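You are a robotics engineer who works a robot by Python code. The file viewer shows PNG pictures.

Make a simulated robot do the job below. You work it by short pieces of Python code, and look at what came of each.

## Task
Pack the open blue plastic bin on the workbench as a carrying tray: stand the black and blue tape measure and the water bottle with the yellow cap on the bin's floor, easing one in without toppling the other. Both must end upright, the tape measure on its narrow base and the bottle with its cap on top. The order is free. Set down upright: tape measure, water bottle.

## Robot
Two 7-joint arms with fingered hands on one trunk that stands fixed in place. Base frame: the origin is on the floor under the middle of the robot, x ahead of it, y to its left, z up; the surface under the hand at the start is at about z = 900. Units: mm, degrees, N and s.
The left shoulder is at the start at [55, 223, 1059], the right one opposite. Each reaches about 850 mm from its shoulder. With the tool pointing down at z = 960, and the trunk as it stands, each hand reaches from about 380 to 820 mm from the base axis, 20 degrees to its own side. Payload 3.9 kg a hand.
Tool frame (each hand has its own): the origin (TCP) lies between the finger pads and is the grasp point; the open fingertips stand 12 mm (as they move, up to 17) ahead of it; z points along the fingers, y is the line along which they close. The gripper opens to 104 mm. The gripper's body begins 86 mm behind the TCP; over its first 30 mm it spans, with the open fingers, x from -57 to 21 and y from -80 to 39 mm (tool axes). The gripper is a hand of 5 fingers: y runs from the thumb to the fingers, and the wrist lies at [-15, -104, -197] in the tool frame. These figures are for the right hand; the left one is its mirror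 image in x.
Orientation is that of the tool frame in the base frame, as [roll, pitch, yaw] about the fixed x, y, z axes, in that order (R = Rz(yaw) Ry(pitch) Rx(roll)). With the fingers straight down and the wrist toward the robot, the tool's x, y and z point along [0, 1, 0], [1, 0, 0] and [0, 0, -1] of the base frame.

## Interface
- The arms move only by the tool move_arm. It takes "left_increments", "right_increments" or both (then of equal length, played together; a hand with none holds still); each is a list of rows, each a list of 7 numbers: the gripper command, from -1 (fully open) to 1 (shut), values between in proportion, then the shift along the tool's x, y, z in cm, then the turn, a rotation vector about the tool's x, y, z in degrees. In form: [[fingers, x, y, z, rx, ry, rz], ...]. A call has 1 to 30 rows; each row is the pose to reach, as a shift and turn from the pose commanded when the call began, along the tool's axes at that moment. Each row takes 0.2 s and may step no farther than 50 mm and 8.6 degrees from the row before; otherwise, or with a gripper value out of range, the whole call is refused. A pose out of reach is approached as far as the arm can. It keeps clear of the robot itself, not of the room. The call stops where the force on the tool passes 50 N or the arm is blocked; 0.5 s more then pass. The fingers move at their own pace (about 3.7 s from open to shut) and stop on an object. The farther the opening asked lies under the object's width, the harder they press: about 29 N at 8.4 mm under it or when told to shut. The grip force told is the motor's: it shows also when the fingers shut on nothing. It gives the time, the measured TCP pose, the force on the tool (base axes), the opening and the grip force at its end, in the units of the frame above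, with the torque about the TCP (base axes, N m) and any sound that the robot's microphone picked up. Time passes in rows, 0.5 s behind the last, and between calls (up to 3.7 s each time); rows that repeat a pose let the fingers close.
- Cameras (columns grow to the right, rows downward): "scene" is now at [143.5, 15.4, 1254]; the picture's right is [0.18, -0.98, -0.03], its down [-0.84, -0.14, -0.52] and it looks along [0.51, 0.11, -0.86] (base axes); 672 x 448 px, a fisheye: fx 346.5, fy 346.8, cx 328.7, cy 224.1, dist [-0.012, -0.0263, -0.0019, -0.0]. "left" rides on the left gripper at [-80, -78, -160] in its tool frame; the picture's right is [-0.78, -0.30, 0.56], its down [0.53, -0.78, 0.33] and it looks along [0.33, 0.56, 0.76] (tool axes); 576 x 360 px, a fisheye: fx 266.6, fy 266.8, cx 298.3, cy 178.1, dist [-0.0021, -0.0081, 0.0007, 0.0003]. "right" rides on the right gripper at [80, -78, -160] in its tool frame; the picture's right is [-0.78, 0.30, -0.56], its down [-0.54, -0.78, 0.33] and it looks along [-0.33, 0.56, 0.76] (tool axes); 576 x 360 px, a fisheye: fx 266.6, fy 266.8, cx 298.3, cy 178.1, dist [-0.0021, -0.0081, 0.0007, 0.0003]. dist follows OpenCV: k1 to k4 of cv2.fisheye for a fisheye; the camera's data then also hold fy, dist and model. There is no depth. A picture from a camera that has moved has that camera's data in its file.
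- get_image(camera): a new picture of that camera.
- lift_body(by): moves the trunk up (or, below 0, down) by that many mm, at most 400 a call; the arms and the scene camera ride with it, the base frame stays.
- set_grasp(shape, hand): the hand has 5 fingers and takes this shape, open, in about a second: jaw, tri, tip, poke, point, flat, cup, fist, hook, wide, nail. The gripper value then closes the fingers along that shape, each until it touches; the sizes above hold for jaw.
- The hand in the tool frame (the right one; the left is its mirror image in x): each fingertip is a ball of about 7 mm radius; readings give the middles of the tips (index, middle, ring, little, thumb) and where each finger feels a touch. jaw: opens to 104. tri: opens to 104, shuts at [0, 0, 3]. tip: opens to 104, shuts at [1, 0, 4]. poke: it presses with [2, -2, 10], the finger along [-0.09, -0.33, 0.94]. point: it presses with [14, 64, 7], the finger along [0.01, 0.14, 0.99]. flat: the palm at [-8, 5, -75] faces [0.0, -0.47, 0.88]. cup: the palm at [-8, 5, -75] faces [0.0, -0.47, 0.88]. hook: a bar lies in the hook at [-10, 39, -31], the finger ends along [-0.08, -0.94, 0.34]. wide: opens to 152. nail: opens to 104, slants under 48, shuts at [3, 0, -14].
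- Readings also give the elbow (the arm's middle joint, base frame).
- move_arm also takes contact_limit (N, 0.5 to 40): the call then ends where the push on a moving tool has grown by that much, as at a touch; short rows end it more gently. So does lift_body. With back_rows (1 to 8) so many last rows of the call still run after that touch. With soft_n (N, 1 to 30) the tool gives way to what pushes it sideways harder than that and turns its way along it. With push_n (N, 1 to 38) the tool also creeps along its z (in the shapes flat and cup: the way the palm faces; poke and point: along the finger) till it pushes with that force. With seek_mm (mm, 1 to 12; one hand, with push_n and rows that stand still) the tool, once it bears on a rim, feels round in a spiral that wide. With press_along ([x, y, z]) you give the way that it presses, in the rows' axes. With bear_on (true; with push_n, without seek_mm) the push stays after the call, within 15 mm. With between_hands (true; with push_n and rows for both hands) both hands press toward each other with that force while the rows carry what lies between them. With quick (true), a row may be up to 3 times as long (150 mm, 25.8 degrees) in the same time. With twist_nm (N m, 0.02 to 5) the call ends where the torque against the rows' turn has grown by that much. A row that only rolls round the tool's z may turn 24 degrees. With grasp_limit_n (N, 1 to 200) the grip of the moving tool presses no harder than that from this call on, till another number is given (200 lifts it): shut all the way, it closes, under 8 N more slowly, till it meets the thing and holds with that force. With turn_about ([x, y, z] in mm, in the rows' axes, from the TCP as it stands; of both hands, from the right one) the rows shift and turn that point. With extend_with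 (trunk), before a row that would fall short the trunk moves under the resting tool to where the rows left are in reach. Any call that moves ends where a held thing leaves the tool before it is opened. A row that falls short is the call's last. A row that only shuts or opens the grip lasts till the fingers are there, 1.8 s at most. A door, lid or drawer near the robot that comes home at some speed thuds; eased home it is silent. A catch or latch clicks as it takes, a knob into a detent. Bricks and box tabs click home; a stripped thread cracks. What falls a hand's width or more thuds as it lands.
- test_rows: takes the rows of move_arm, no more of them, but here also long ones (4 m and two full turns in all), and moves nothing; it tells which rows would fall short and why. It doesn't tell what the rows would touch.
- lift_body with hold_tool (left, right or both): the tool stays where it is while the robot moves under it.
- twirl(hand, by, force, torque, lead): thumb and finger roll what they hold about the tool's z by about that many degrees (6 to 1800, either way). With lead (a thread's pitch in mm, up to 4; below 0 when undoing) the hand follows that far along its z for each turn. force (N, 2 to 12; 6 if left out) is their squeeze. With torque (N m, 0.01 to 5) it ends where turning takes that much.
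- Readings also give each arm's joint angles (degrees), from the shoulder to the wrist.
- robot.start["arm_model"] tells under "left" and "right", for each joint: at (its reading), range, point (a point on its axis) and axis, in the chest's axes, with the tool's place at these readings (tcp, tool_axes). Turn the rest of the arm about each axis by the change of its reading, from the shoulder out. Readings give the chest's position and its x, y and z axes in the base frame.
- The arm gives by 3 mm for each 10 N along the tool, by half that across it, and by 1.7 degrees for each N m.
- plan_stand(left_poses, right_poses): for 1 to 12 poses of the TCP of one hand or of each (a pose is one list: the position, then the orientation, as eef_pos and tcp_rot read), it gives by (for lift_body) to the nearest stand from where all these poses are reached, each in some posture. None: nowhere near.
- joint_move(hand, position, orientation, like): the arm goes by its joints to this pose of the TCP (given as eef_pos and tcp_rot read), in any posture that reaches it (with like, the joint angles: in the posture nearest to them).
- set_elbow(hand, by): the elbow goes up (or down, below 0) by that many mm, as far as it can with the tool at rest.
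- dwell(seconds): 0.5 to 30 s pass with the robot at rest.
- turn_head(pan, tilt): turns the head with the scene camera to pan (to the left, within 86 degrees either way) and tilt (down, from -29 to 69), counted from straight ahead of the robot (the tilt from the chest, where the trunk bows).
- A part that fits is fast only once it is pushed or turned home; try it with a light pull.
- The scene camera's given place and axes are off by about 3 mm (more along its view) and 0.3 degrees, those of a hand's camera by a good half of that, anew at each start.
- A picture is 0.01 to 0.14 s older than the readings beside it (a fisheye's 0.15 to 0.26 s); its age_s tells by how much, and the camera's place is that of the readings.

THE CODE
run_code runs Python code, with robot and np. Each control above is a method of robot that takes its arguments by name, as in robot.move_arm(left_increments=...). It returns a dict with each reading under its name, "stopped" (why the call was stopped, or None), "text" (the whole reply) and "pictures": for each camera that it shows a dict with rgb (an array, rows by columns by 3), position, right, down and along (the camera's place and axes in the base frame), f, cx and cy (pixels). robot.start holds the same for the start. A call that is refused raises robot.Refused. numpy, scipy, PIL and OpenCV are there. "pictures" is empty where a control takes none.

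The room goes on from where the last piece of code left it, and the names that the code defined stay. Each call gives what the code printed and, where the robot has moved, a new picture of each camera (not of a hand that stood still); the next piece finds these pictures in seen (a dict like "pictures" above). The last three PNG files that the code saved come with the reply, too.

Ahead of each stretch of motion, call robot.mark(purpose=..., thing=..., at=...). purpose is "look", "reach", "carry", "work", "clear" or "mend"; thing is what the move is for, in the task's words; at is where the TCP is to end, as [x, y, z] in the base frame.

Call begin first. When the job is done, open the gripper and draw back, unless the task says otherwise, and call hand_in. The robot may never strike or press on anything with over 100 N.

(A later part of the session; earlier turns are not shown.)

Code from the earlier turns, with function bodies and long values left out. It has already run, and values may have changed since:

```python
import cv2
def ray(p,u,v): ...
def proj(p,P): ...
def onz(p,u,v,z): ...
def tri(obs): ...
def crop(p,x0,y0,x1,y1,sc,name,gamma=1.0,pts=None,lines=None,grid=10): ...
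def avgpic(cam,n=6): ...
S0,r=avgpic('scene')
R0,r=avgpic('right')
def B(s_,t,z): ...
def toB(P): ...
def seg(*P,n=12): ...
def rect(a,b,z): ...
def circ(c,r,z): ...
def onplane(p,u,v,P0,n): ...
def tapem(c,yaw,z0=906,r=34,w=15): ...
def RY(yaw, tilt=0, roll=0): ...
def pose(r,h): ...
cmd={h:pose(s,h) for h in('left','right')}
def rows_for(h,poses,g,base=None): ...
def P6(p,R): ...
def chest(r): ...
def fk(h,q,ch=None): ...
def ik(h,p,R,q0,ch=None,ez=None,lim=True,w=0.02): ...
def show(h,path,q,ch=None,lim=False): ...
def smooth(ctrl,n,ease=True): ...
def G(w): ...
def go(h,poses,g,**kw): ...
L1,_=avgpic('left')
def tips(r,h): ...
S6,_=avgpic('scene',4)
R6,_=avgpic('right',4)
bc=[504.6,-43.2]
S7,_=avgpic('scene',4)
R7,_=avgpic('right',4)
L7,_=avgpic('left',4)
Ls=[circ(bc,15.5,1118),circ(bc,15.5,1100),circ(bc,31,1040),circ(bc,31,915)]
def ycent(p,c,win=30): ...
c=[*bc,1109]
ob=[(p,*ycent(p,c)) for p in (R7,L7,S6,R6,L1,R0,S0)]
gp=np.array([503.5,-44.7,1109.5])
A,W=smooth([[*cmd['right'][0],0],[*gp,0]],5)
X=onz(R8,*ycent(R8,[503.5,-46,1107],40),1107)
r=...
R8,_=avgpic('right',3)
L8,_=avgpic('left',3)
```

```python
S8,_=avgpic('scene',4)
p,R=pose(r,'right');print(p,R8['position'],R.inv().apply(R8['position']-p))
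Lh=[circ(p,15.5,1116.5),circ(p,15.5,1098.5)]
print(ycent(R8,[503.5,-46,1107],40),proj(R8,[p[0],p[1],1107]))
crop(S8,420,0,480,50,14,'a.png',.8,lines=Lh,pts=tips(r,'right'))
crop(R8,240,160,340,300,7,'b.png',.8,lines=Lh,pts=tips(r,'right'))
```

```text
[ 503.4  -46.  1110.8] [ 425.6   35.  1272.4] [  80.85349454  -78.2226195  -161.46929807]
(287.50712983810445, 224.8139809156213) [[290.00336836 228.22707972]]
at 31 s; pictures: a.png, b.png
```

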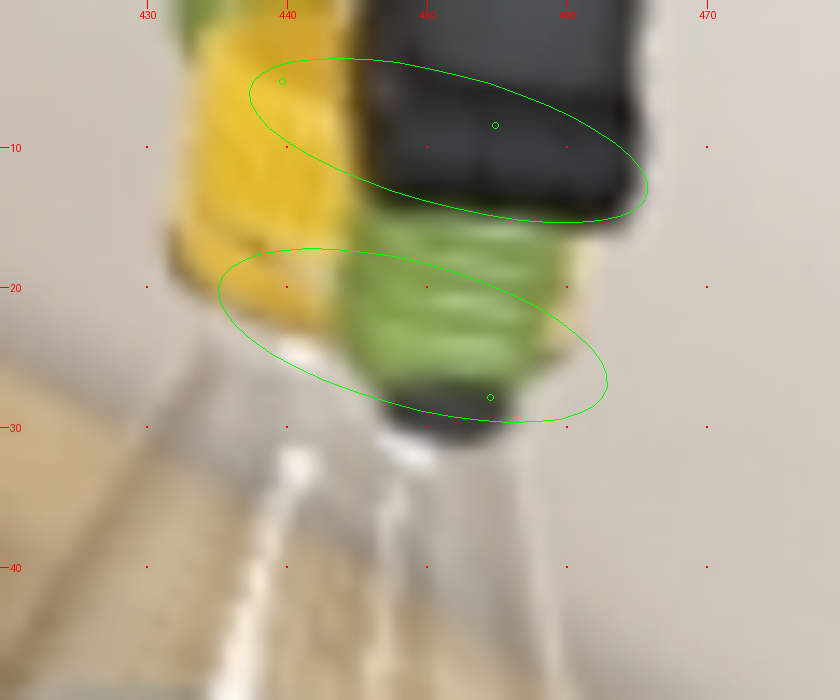

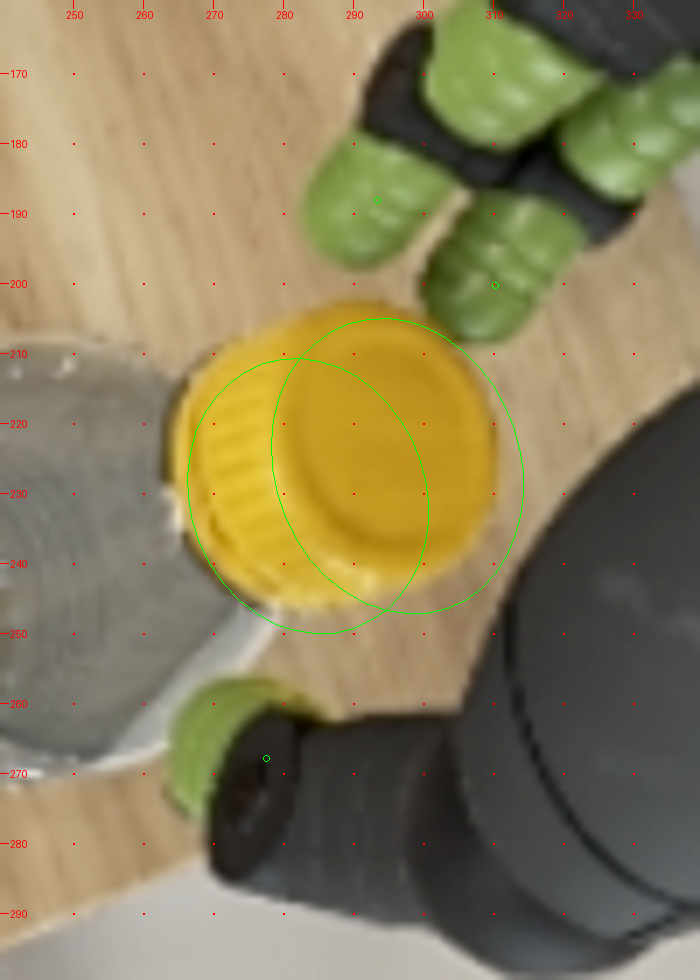

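```python
gp=gp+[0.4,1.1,0]
robot.mark(purpose='reach',thing='water bottle',at=list(gp))
r=go('right',[(gp,RY(0))]*5,1,grasp_limit_n=25);print(r['text'])
R9,_=avgpic('right',3);L9,_=avgpic('left',3);S9,_=avgpic('scene',3)
crop(R9,200,130,360,320,5,'b.png',.8,pts=tips(r,'right'))
crop(L9,160,0,280,120,7,'a.png',.8,lines=Ls,pts=tips(r,'right'))
crop(S9,380,0,480,170,5,'c.png',.8,lines=Ls)
```

```text
time: 32.4
left_eef_pos: [399.0, 420.1, 1117.5]
left_tcp_rot: [180.0, -0.3, -0.2]
left_ft_force: [0.0, 0.9, 0.2]
left_mean force: [-0.09, 0.0, -0.18]
left_wrist_torque: [0.02, 0.01, -0.03]
left_width: 60.1
left_grasp_force: 0.1
left_shape: tri
left_fingertips: [[-9.2, 36.8, 3.1], [9.5, 36.9, 4.0], [25.8, -7.1, -56.0], [36.9, -8.5, -61.5], [0.7, -38.8, 2.3]]
left_joint angles: [-29.0, 112.6, 66.2, 72.2, 140.5, -110.9, -69.3]
left_elbow: [149.2, 516.7, 1167.6]
right_eef_pos: [503.4, -45.4, 1111.5]
right_tcp_rot: [-179.8, 0.1, 90.1]
right_ft_force: [0.4, 0.1, -0.3]
right_mean force: [0.2, -0.01, 0.18]
right_wrist_torque: [-0.03, -0.03, 0.01]
right_width: 26.0
right_grasp_force: 17.6
right_shape: tri
right_fingertips: [[9.1, 19.0, 4.1], [-8.9, 21.7, 2.8], [-24.5, -7.1, -56.8], [-36.1, -8.0, -64.4], [0.1, -19.5, 3.1]]
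right_touch: [[6.2, 16.3, 4.2], [-7.9, 17.4, 2.5], -, -, [-0.4, -13.5, 3.2]]
right_joint angles: [125.0, 23.4, -76.6, 95.3, -99.3, 99.8, -110.1]
right_elbow: [330.4, -336.6, 1196.2]
right joints allow a turn about the tool's z of: [90.0, -50.0]
trunk travel left (down, up): [-183.0, 209.0]
chest position: [16.5, 2.1, 1064.8]
chest axes: [[0.9875, -0.0003, -0.1575], [0.0, 1.0, -0.0017], [0.1575, 0.0017, 0.9875]]
head pan, tilt: [10.3, 49.9]
at 32 s; pictures: scene, right, b.png, a.png, c.png
```

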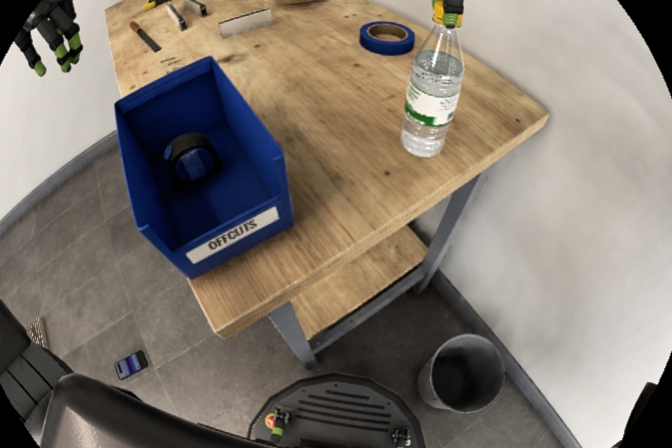

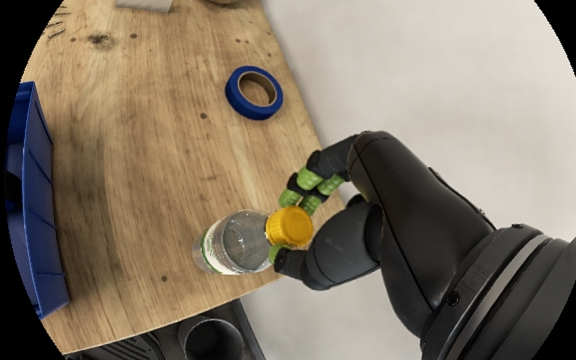

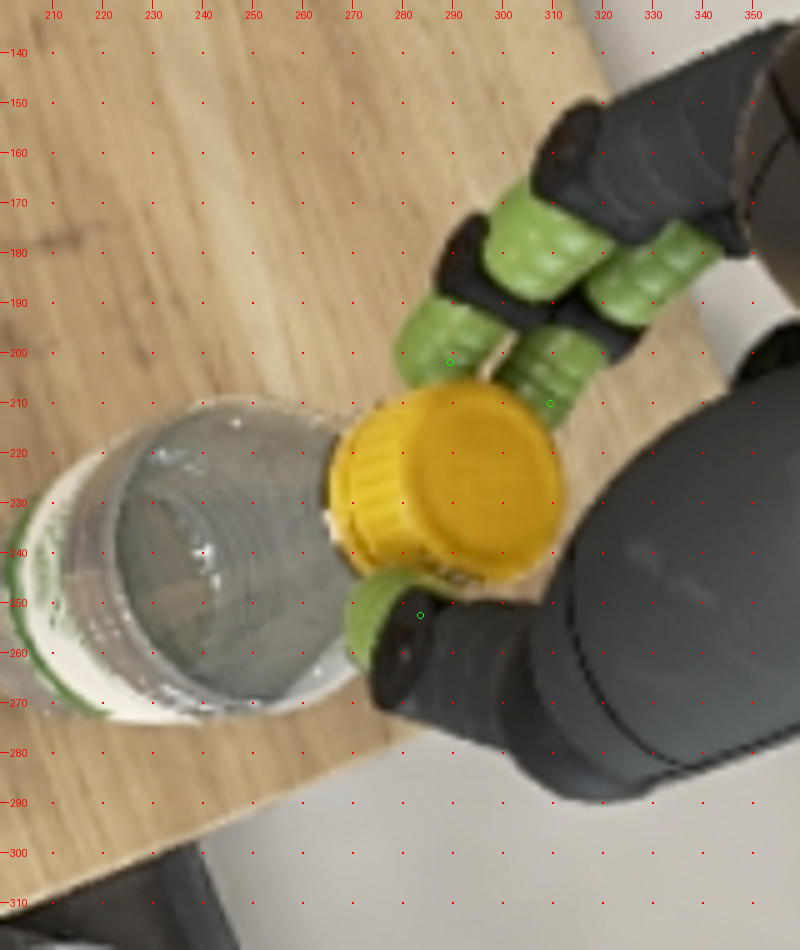

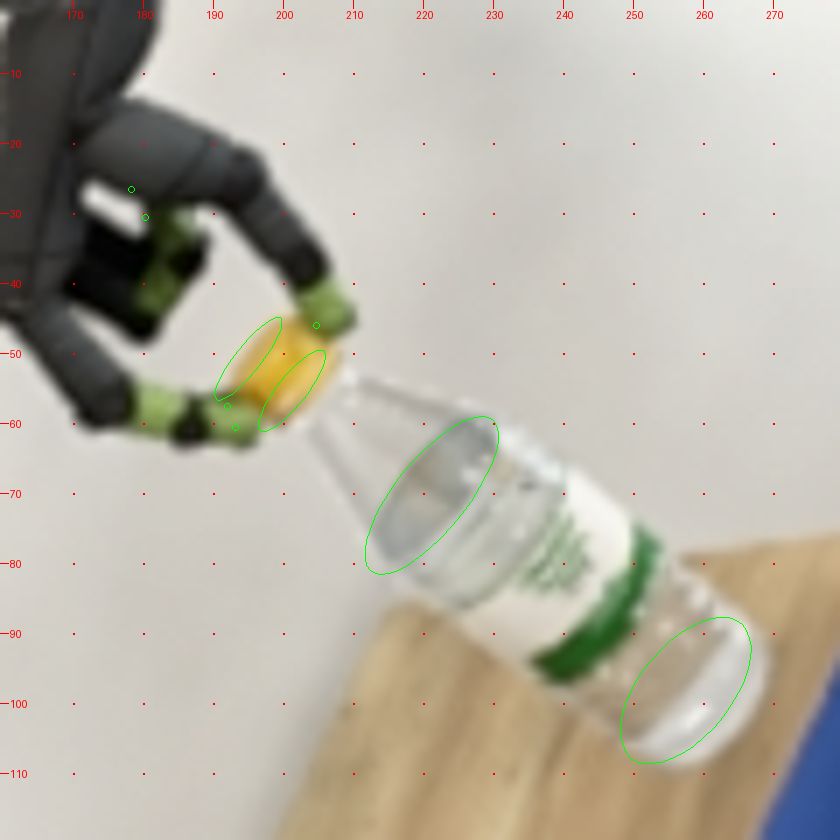

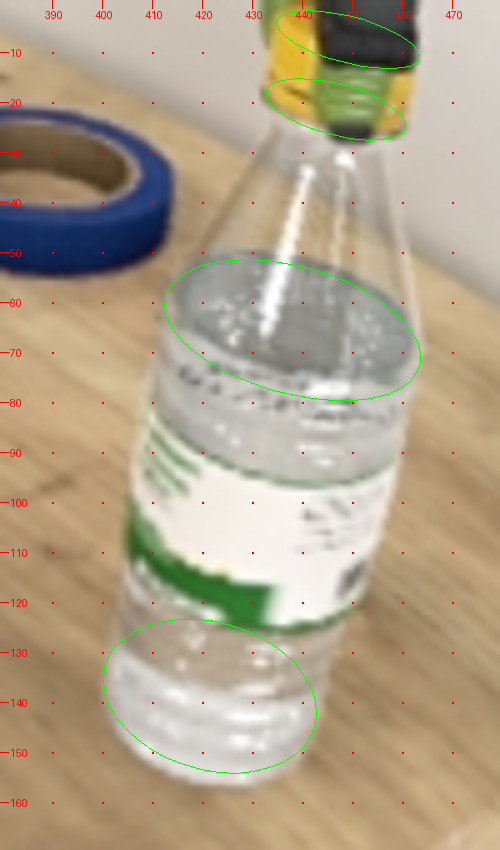

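```python
bp=B(-46,2,0)
A,W=smooth([[*gp,0],[gp[0],gp[1],1170,0],[490,-20,1245,3],[435,60,1268,10],[365,165,1264,18],[bp[0],bp[1],1260,20],[bp[0],bp[1],1240,20]],26)
for w in W: print(toB(w[:3]),w[3].round())
t=robot.test_rows(right_increments=rows_for('right',A+[([bp[0],bp[1],1105],RY(20))],1))['text'];print(t[:300])
if 'every row' in t:
    robot.mark(purpose='carry',thing='water bottle',at=[bp[0],bp[1],1114])
    r=go('right',A,1);print(r['text'])
    S10,_=avgpic('scene',2);R10,_=avgpic('right',2);L10,_=avgpic('left',2)
    p,R=pose(r,'right');print(toB(p))
    Lb=[rect(113,72,1030),circ(p,15.5,p[2]+6),circ(p,31,p[2]-71),circ(p,31,p[2]-196),circ(p,31,910)]
    crop(S10,20,0,320,290,3,'a.png',.6,lines=Lb,grid=0)
    crop(R10,110,80,350,330,4,'b.png',.6,lines=Lb,grid=0)
    crop(L10,200,0,420,230,4,'c.png',.6,lines=Lb,grid=0)
```

```text
[ -87.1 -284.2 1111.3] 0.0
[ -87.1 -284.1 1116.4] 0.0
[ -87.1 -283.9 1124.5] 0.0
[ -87.  -283.3 1135.4] 0.0
[ -86.7 -282.  1148.8] 0.0
[ -86.2 -279.6 1164.2] 0.0
[ -85.5 -275.5 1181.2] 1.0
[ -84.3 -268.9 1199.2] 2.0
[ -82.7 -259.  1217. ] 2.0
[ -80.5 -244.9 1233. ] 4.0
[ -77.9 -227.  1245.7] 5.0
[ -75.  -206.3 1254.4] 7.0
[ -72.  -184.2 1259.9] 8.0
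[ -68.8 -161.7 1263. ] 10.0
[ -65.7 -139.3 1264.6] 11.0
[ -62.6 -117.3 1265.3] 13.0
[ -59.5  -96.2 1265.4] 14.0
[ -56.7  -76.1 1264.9] 15.0
[ -54.   -57.4 1264.2] 17.0
[ -51.6  -40.2 1263.2] 18.0
[ -49.5  -25.  1261.8] 18.0
[ -47.8  -12.2 1259. ] 19.0
[ -46.6   -3.  1253.7] 20.0
[-4.6100e+01  1.1000e+00  1.2468e+03] 20.0
[ -46.     1.9 1241.8] 20.0
[ -46.    2. 1240.] 20.0
every row is in reach
right fingertips at the last pose, as now bent (base frame): [[358.0, 211.0, 1102.0], [366.0, 194.0, 1103.0], [345.0, 170.0, 1163.0], [348.0, 159.0, 1170.0], [326.0, 190.0, 1103.0]]
time: 38.1
left_eef_pos: [398.9, 420.1, 1117.6]
left_tcp_rot: [180.0, -0.3, -0.2]
left_ft_force: [-0.2, 0.2, 0.4]
left_wrist_torque: [0.04, 0.01, 0.01]
left_width: 60.1
left_grasp_force: 0.2
left_shape: tri
left_fingertips: [[-9.2, 36.8, 3.1], [9.5, 36.9, 4.0], [25.8, -7.1, -56.0], [36.9, -8.5, -61.5], [0.7, -38.8, 2.3]]
left_joint angles: [-29.1, 112.8, 66.2, 72.3, 140.6, -110.8, -69.2]
left_elbow: [151.1, 519.0, 1165.2]
right_eef_pos: [341.8, 195.2, 1241.3]
right_tcp_rot: [-180.0, 0.0, 109.6]
right_ft_force: [0.3, 0.3, -4.4]
right_wrist_torque: [0.01, 0.04, 0.01]
right_width: 21.9
right_grasp_force: 25.2
right_shape: tri
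right_fingertips: [[9.5, 16.7, 3.4], [-9.2, 19.8, 4.2], [-25.2, -5.0, -66.7], [-36.8, -4.8, -70.2], [-0.1, -18.1, 2.8]]
right_touch: [[6.0, 14.3, 3.7], [-7.7, 16.2, 3.9], -, -, [0.3, -14.2, 2.7]]
right_joint angles: [157.7, -11.4, -83.3, 61.4, -67.6, 90.7, -119.2]
right_elbow: [217.3, -139.9, 1334.2]
right joints allow a turn about the tool's z of: [20.0, -50.0]
trunk travel left (down, up): [-183.0, 209.0]
chest position: [16.4, 3.2, 1063.4]
chest axes: [[0.9877, -0.0005, -0.1565], [0.0, 1.0, -0.0031], [0.1565, 0.003, 0.9877]]
head pan, tilt: [10.3, 49.9]
[ -47.8    1.7 1241.3]
at 38 s; pictures: scene, right, a.png, b.png, c.png
```

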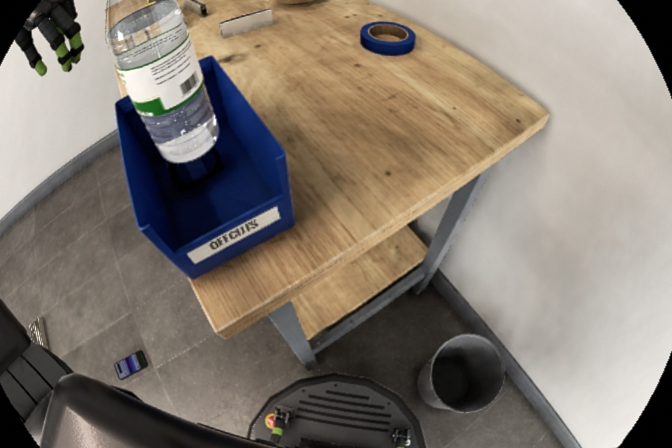

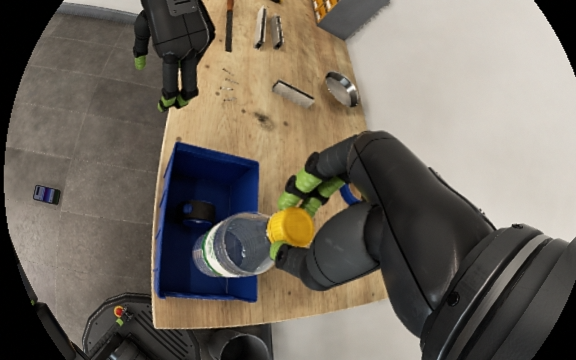

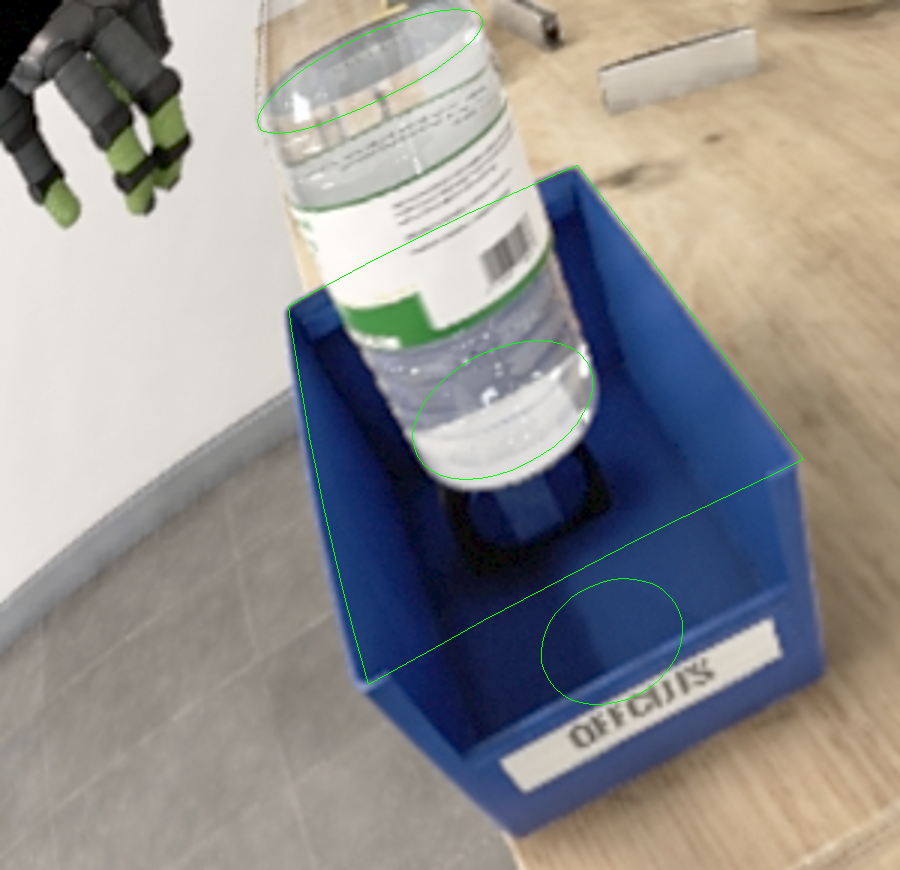

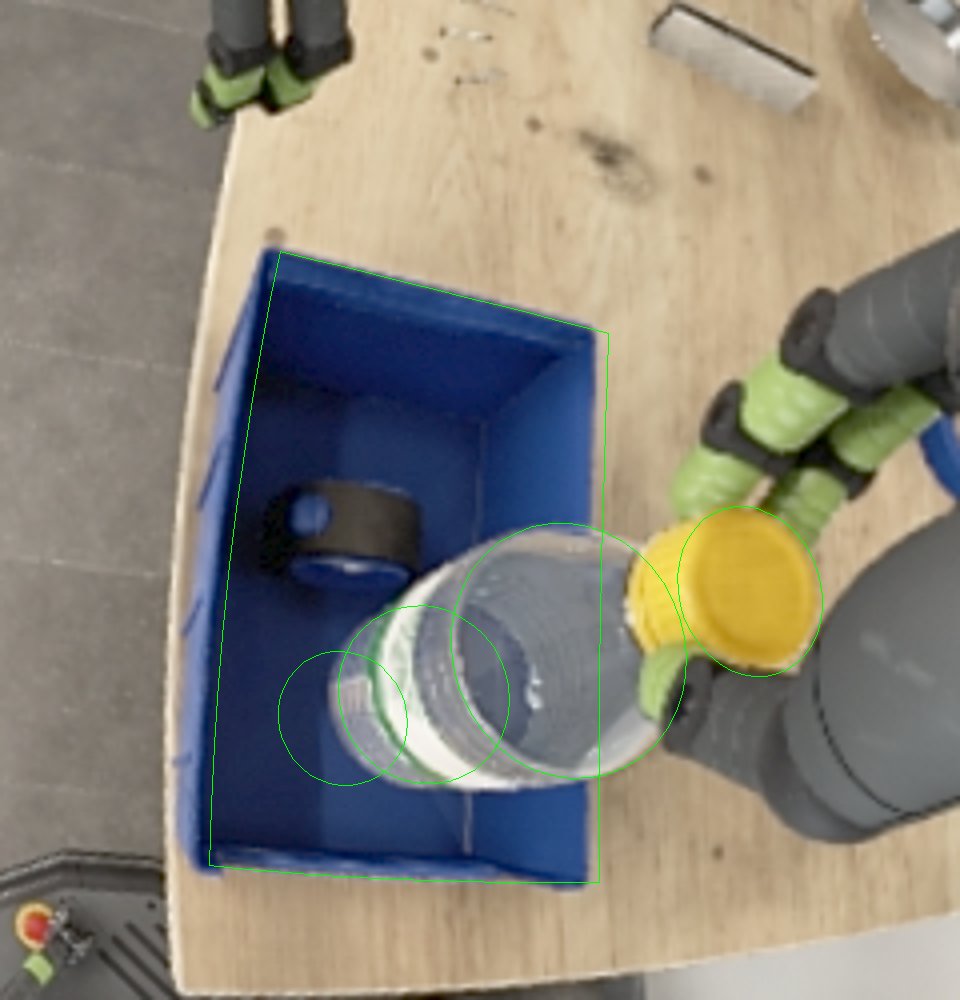

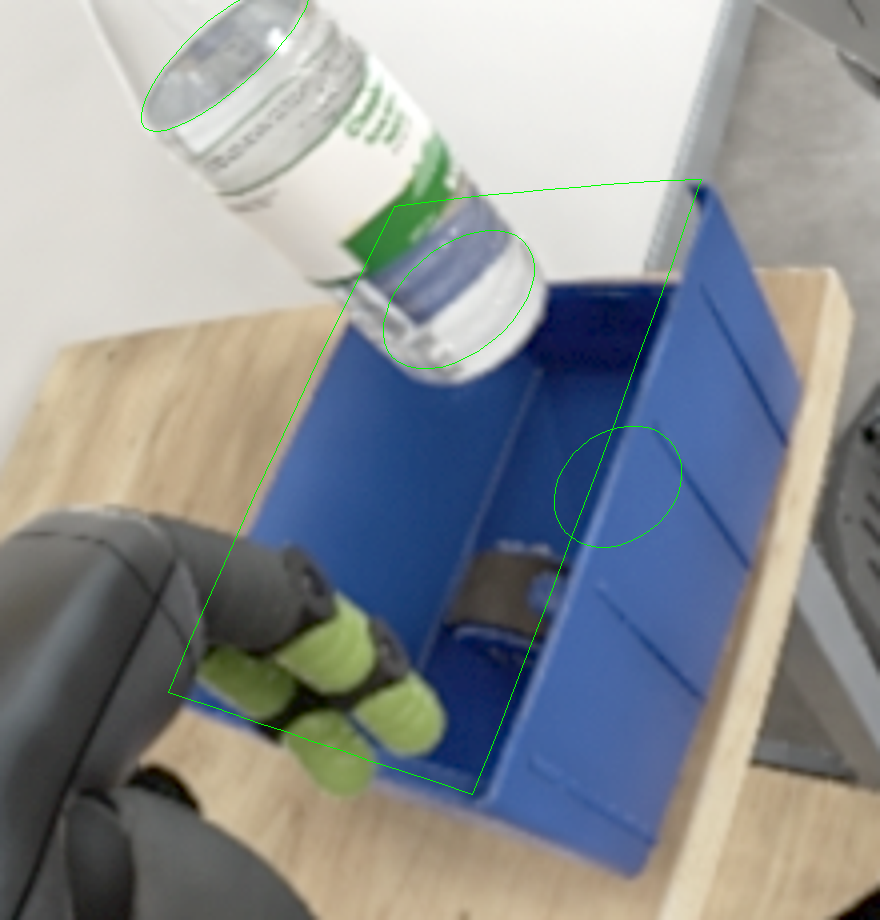

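```python
robot.mark(purpose='carry',thing='water bottle',at=[bp[0],bp[1],1114])
A,W=smooth([[bp[0],bp[1],1240,20],[bp[0],bp[1],1125,20]],10)
r=go('right',A,1);print(r['stopped'],r['right_eef_pos'],r['right_ft_force'])
if r['stopped'] is None and np.linalg.norm(np.array(r['right_ft_force'])-[0,0,-4.3])<2.5:
    r=go('right',[([bp[0],bp[1],z],RY(20)) for z in np.arange(1123.5,1103,-1.3)],1,contact_limit=4.5);print(r['text'])
```

```text
None [343.8, 194.9, 1126.6] [0.1, -0.5, -4.2]
time: 43.4
left_eef_pos: [399.0, 420.3, 1118.3]
left_tcp_rot: [180.0, -0.3, -0.2]
left_ft_force: [-0.2, -0.4, -0.4]
left_wrist_torque: [0.04, 0.01, 0.05]
left_width: 60.1
left_grasp_force: 0.1
left_shape: tri
left_fingertips: [[-9.2, 36.8, 3.1], [9.5, 36.9, 4.0], [25.8, -7.1, -56.0], [36.9, -8.5, -61.5], [0.7, -38.8, 2.3]]
left_joint angles: [-29.2, 112.7, 66.2, 72.3, 140.6, -110.7, -69.3]
left_elbow: [148.2, 516.8, 1169.2]
right_eef_pos: [342.5, 195.9, 1115.3]
right_tcp_rot: [-179.9, 0.0, 110.1]
right_ft_force: [0.5, -0.6, -1.8]
right_wrist_torque: [-0.01, 0.0, 0.0]
right_width: 21.1
right_grasp_force: 25.0
right_shape: tri
right_fingertips: [[9.6, 17.2, 4.3], [-8.8, 21.0, 4.2], [-25.2, -5.0, -66.7], [-36.8, -4.8, -70.2], [-0.6, -17.8, 2.3]]
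right_touch: [[7.4, 14.5, 3.6], [-7.6, 17.0, 4.6], -, -, [-2.1, -14.1, 2.1]]
right_joint angles: [151.0, -7.5, -89.6, 86.7, -74.2, 77.1, -101.9]
right_elbow: [253.4, -160.4, 1314.6]
right joints allow a turn about the tool's z of: [30.0, -60.0]
trunk travel left (down, up): [-183.0, 208.0]
chest position: [16.3, 3.0, 1063.7]
chest axes: [[0.9877, -0.0005, -0.1561], [0.0, 1.0, -0.0028], [0.1561, 0.0027, 0.9877]]
head pan, tilt: [10.3, 49.9]
stopped in row 12 (right hand): the force on the tool changed by as much as was asked; the commanded pose now lies on the row's line, as far along as the tool got
at 43 s; pictures: scene, right
```

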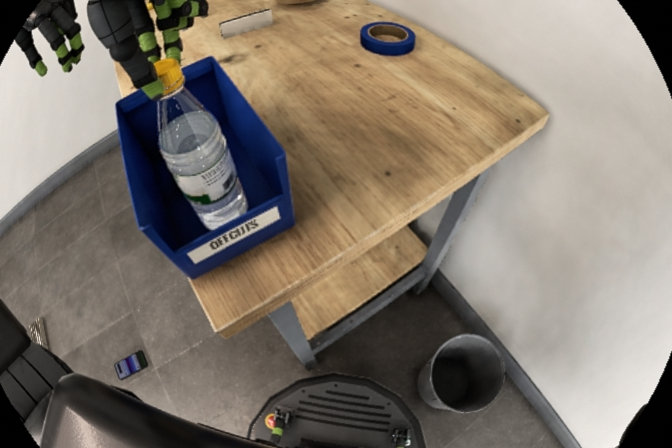

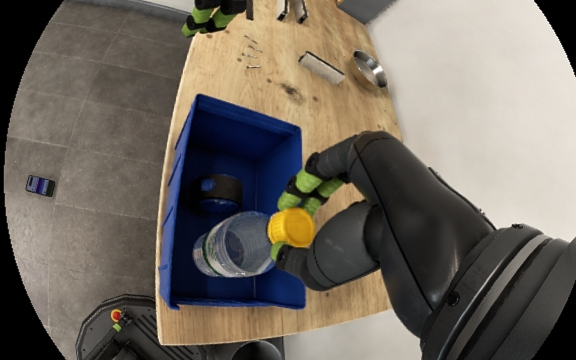

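```python
robot.mark(purpose='clear',thing='water bottle',at=list(cmd['right'][0]))
r=go('right',[cmd['right']],G(60));print(r['text'])
```

```text
time: 45.1
left_eef_pos: [398.7, 420.4, 1118.5]
left_tcp_rot: [180.0, -0.3, -0.2]
left_ft_force: [1.0, -0.4, -0.2]
left_mean force: [-0.05, -0.01, 0.0]
left_wrist_torque: [0.0, -0.01, 0.0]
left_width: 60.1
left_grasp_force: 0.1
left_shape: tri
left_fingertips: [[-9.2, 36.8, 3.1], [9.5, 36.9, 4.0], [25.8, -7.1, -56.0], [36.9, -8.5, -61.5], [0.7, -38.8, 2.3]]
left_joint angles: [-29.2, 112.7, 66.2, 72.3, 140.5, -110.7, -69.3]
left_elbow: [148.2, 516.8, 1169.2]
right_eef_pos: [343.0, 196.0, 1115.6]
right_tcp_rot: [-179.9, -0.1, 110.1]
right_ft_force: [-0.1, -0.1, 0.1]
right_mean force: [0.17, -0.28, -0.18]
right_wrist_torque: [0.01, 0.02, -0.02]
right_width: 59.9
right_grasp_force: 0.1
right_shape: tri
right_fingertips: [[8.9, 36.8, 3.8], [-8.0, 38.6, 4.1], [-24.7, -6.3, -56.4], [-37.2, -8.2, -61.4], [-0.4, -38.5, 2.9]]
right_joint angles: [151.0, -7.4, -89.6, 86.9, -74.2, 77.1, -101.8]
right_elbow: [253.4, -160.4, 1314.6]
right joints allow a turn about the tool's z of: [30.0, -60.0]
trunk travel left (down, up): [-183.0, 208.0]
chest position: [16.1, 3.0, 1063.8]
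chest axes: [[0.9878, -0.0004, -0.1559], [0.0, 1.0, -0.0028], [0.1559, 0.0028, 0.9878]]
head pan, tilt: [10.3, 49.9]
at 45 s; pictures: scene, right
```

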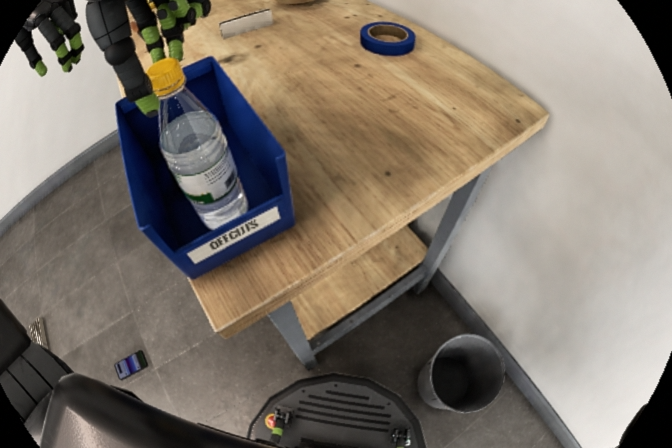

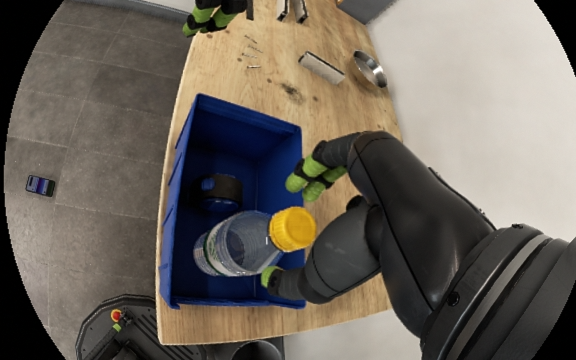

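```python
p0=cmd['right'][0]
A,W=smooth([[*p0,20],[p0[0],p0[1],1155,20],[p0[0]+5,p0[1]-8,1192,20],[390,130,1200,20],[440,60,1200,20]],12)
t=robot.test_rows(right_increments=rows_for('right',A,-1))['text'];print(t[:60]);print(W[:5].round())
if 'every row' in t:
    robot.mark(purpose='clear',thing='water bottle',at=[440,60,1200])
    r=go('right',A,-1);print(r['text'])
S11,_=avgpic('scene',4);R11,_=avgpic('right',4);L11,_=avgpic('left',4)
print('cap',tri([(p,*ycent(p,[343,196,1112],30)) for p in (S11,L11)]))
Lb=[rect(113,72,1030),circ(p0,15.5,1121),circ(p0,31,1044),circ(p0,31,919)]
crop(S11,90,0,320,290,3,'a.png',.6,lines=Lb,grid=0)
crop(R11,0,100,240,360,4,'b.png',.55,grid=0)
crop(L11,220,0,420,230,4,'c.png',.55,lines=Lb,grid=0)
```

```text
every row is in reach
right fingertips at the last pose, as 
[[ 343.  196. 1120.   20.]
 [ 343.  196. 1132.   20.]
 [ 344.  194. 1150.   20.]
 [ 348.  188. 1171.   20.]
 [ 360.  171. 1187.   20.]]
time: 47.9
left_eef_pos: [398.8, 420.3, 1118.5]
left_tcp_rot: [180.0, -0.3, -0.2]
left_ft_force: [-0.4, 0.0, 0.4]
left_wrist_torque: [-0.01, -0.04, -0.01]
left_width: 60.1
left_grasp_force: 0.0
left_shape: tri
left_fingertips: [[-9.2, 36.8, 3.1], [9.5, 36.9, 4.0], [25.8, -7.1, -56.0], [36.9, -8.5, -61.5], [0.7, -38.8, 2.3]]
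left_joint angles: [-29.1, 112.7, 66.2, 72.2, 140.5, -110.9, -69.3]
left_elbow: [148.8, 516.2, 1168.7]
right_eef_pos: [440.6, 60.5, 1200.0]
right_tcp_rot: [-179.9, -0.1, 110.1]
right_ft_force: [0.9, 0.4, 0.9]
right_wrist_torque: [-0.02, 0.0, 0.01]
right_width: 96.9
right_grasp_force: 0.2
right_shape: tri
right_fingertips: [[9.7, 57.3, 2.5], [-8.0, 59.1, 4.3], [-25.2, -7.8, -55.0], [-37.2, -8.2, -61.4], [0.1, -60.4, 1.9]]
right_joint angles: [147.6, 11.9, -88.9, 82.0, -73.6, 84.1, -125.4]
right_elbow: [267.4, -273.4, 1303.5]
right joints allow a turn about the tool's z of: [70.0, -40.0]
trunk travel left (down, up): [-183.0, 208.0]
chest position: [16.5, 2.6, 1063.8]
chest axes: [[0.9876, -0.0003, -0.1571], [0.0, 1.0, -0.002], [0.1571, 0.002, 0.9876]]
head pan, tilt: [10.3, 49.9]
cap (array([ 344.3,  196.5, 1112.9]), [1.3, 1.3])
at 49 s; pictures: scene, right, a.png, b.png, c.png
```

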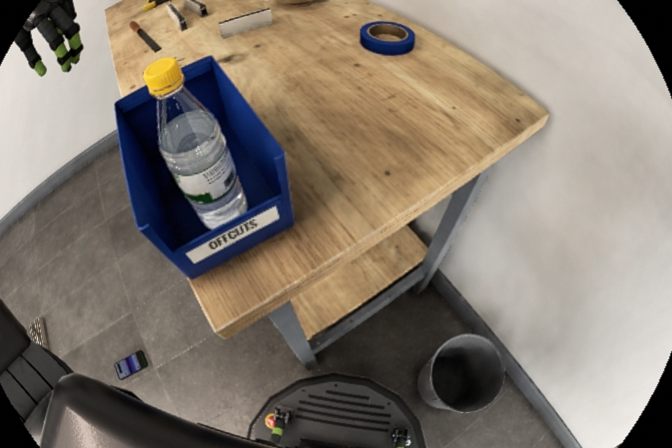

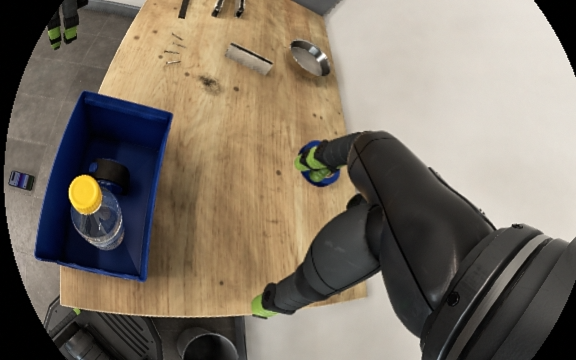

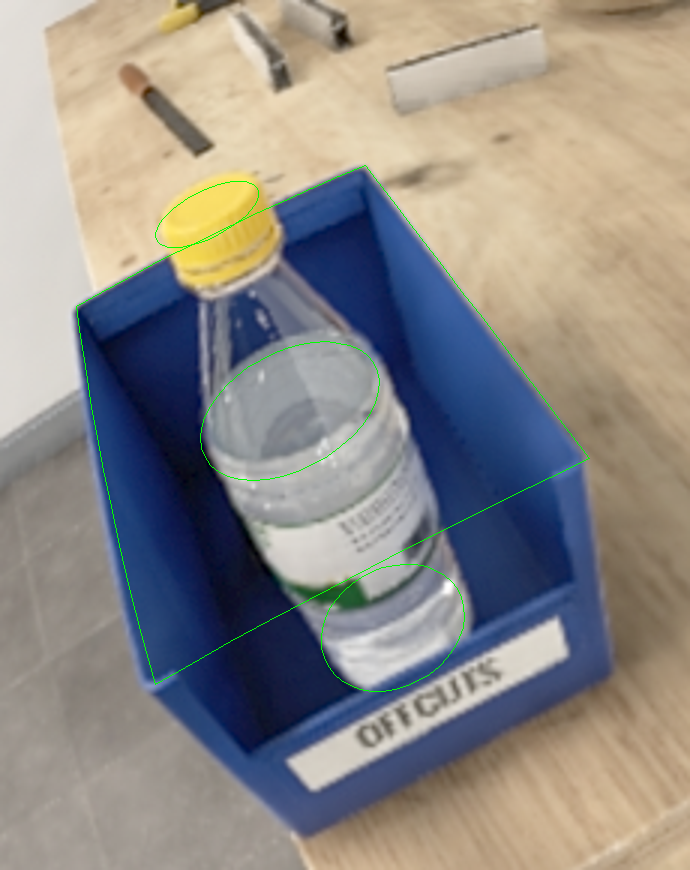

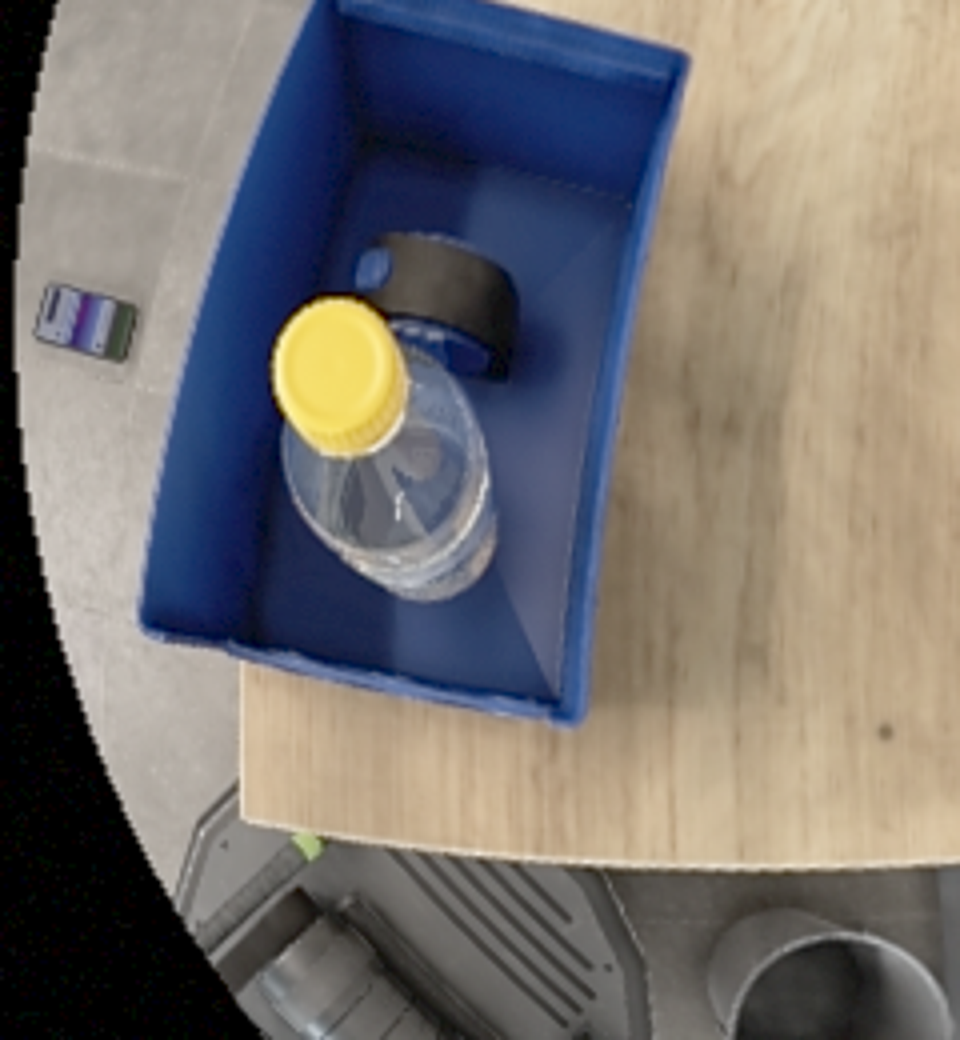

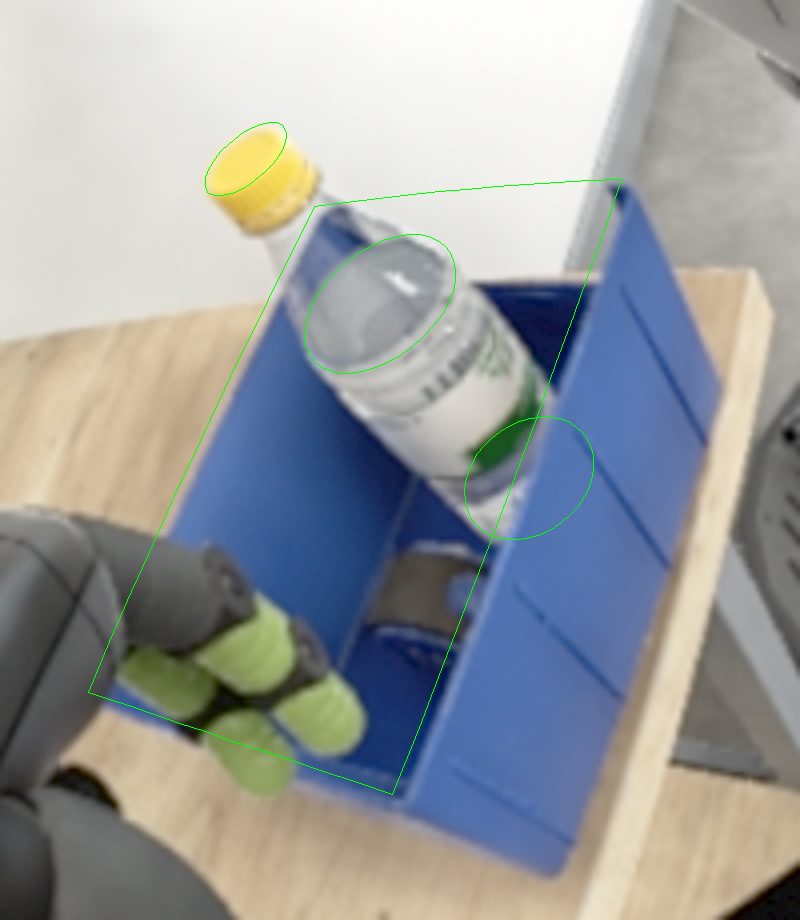

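Request:
hand_in()

```text
Handed in.
```

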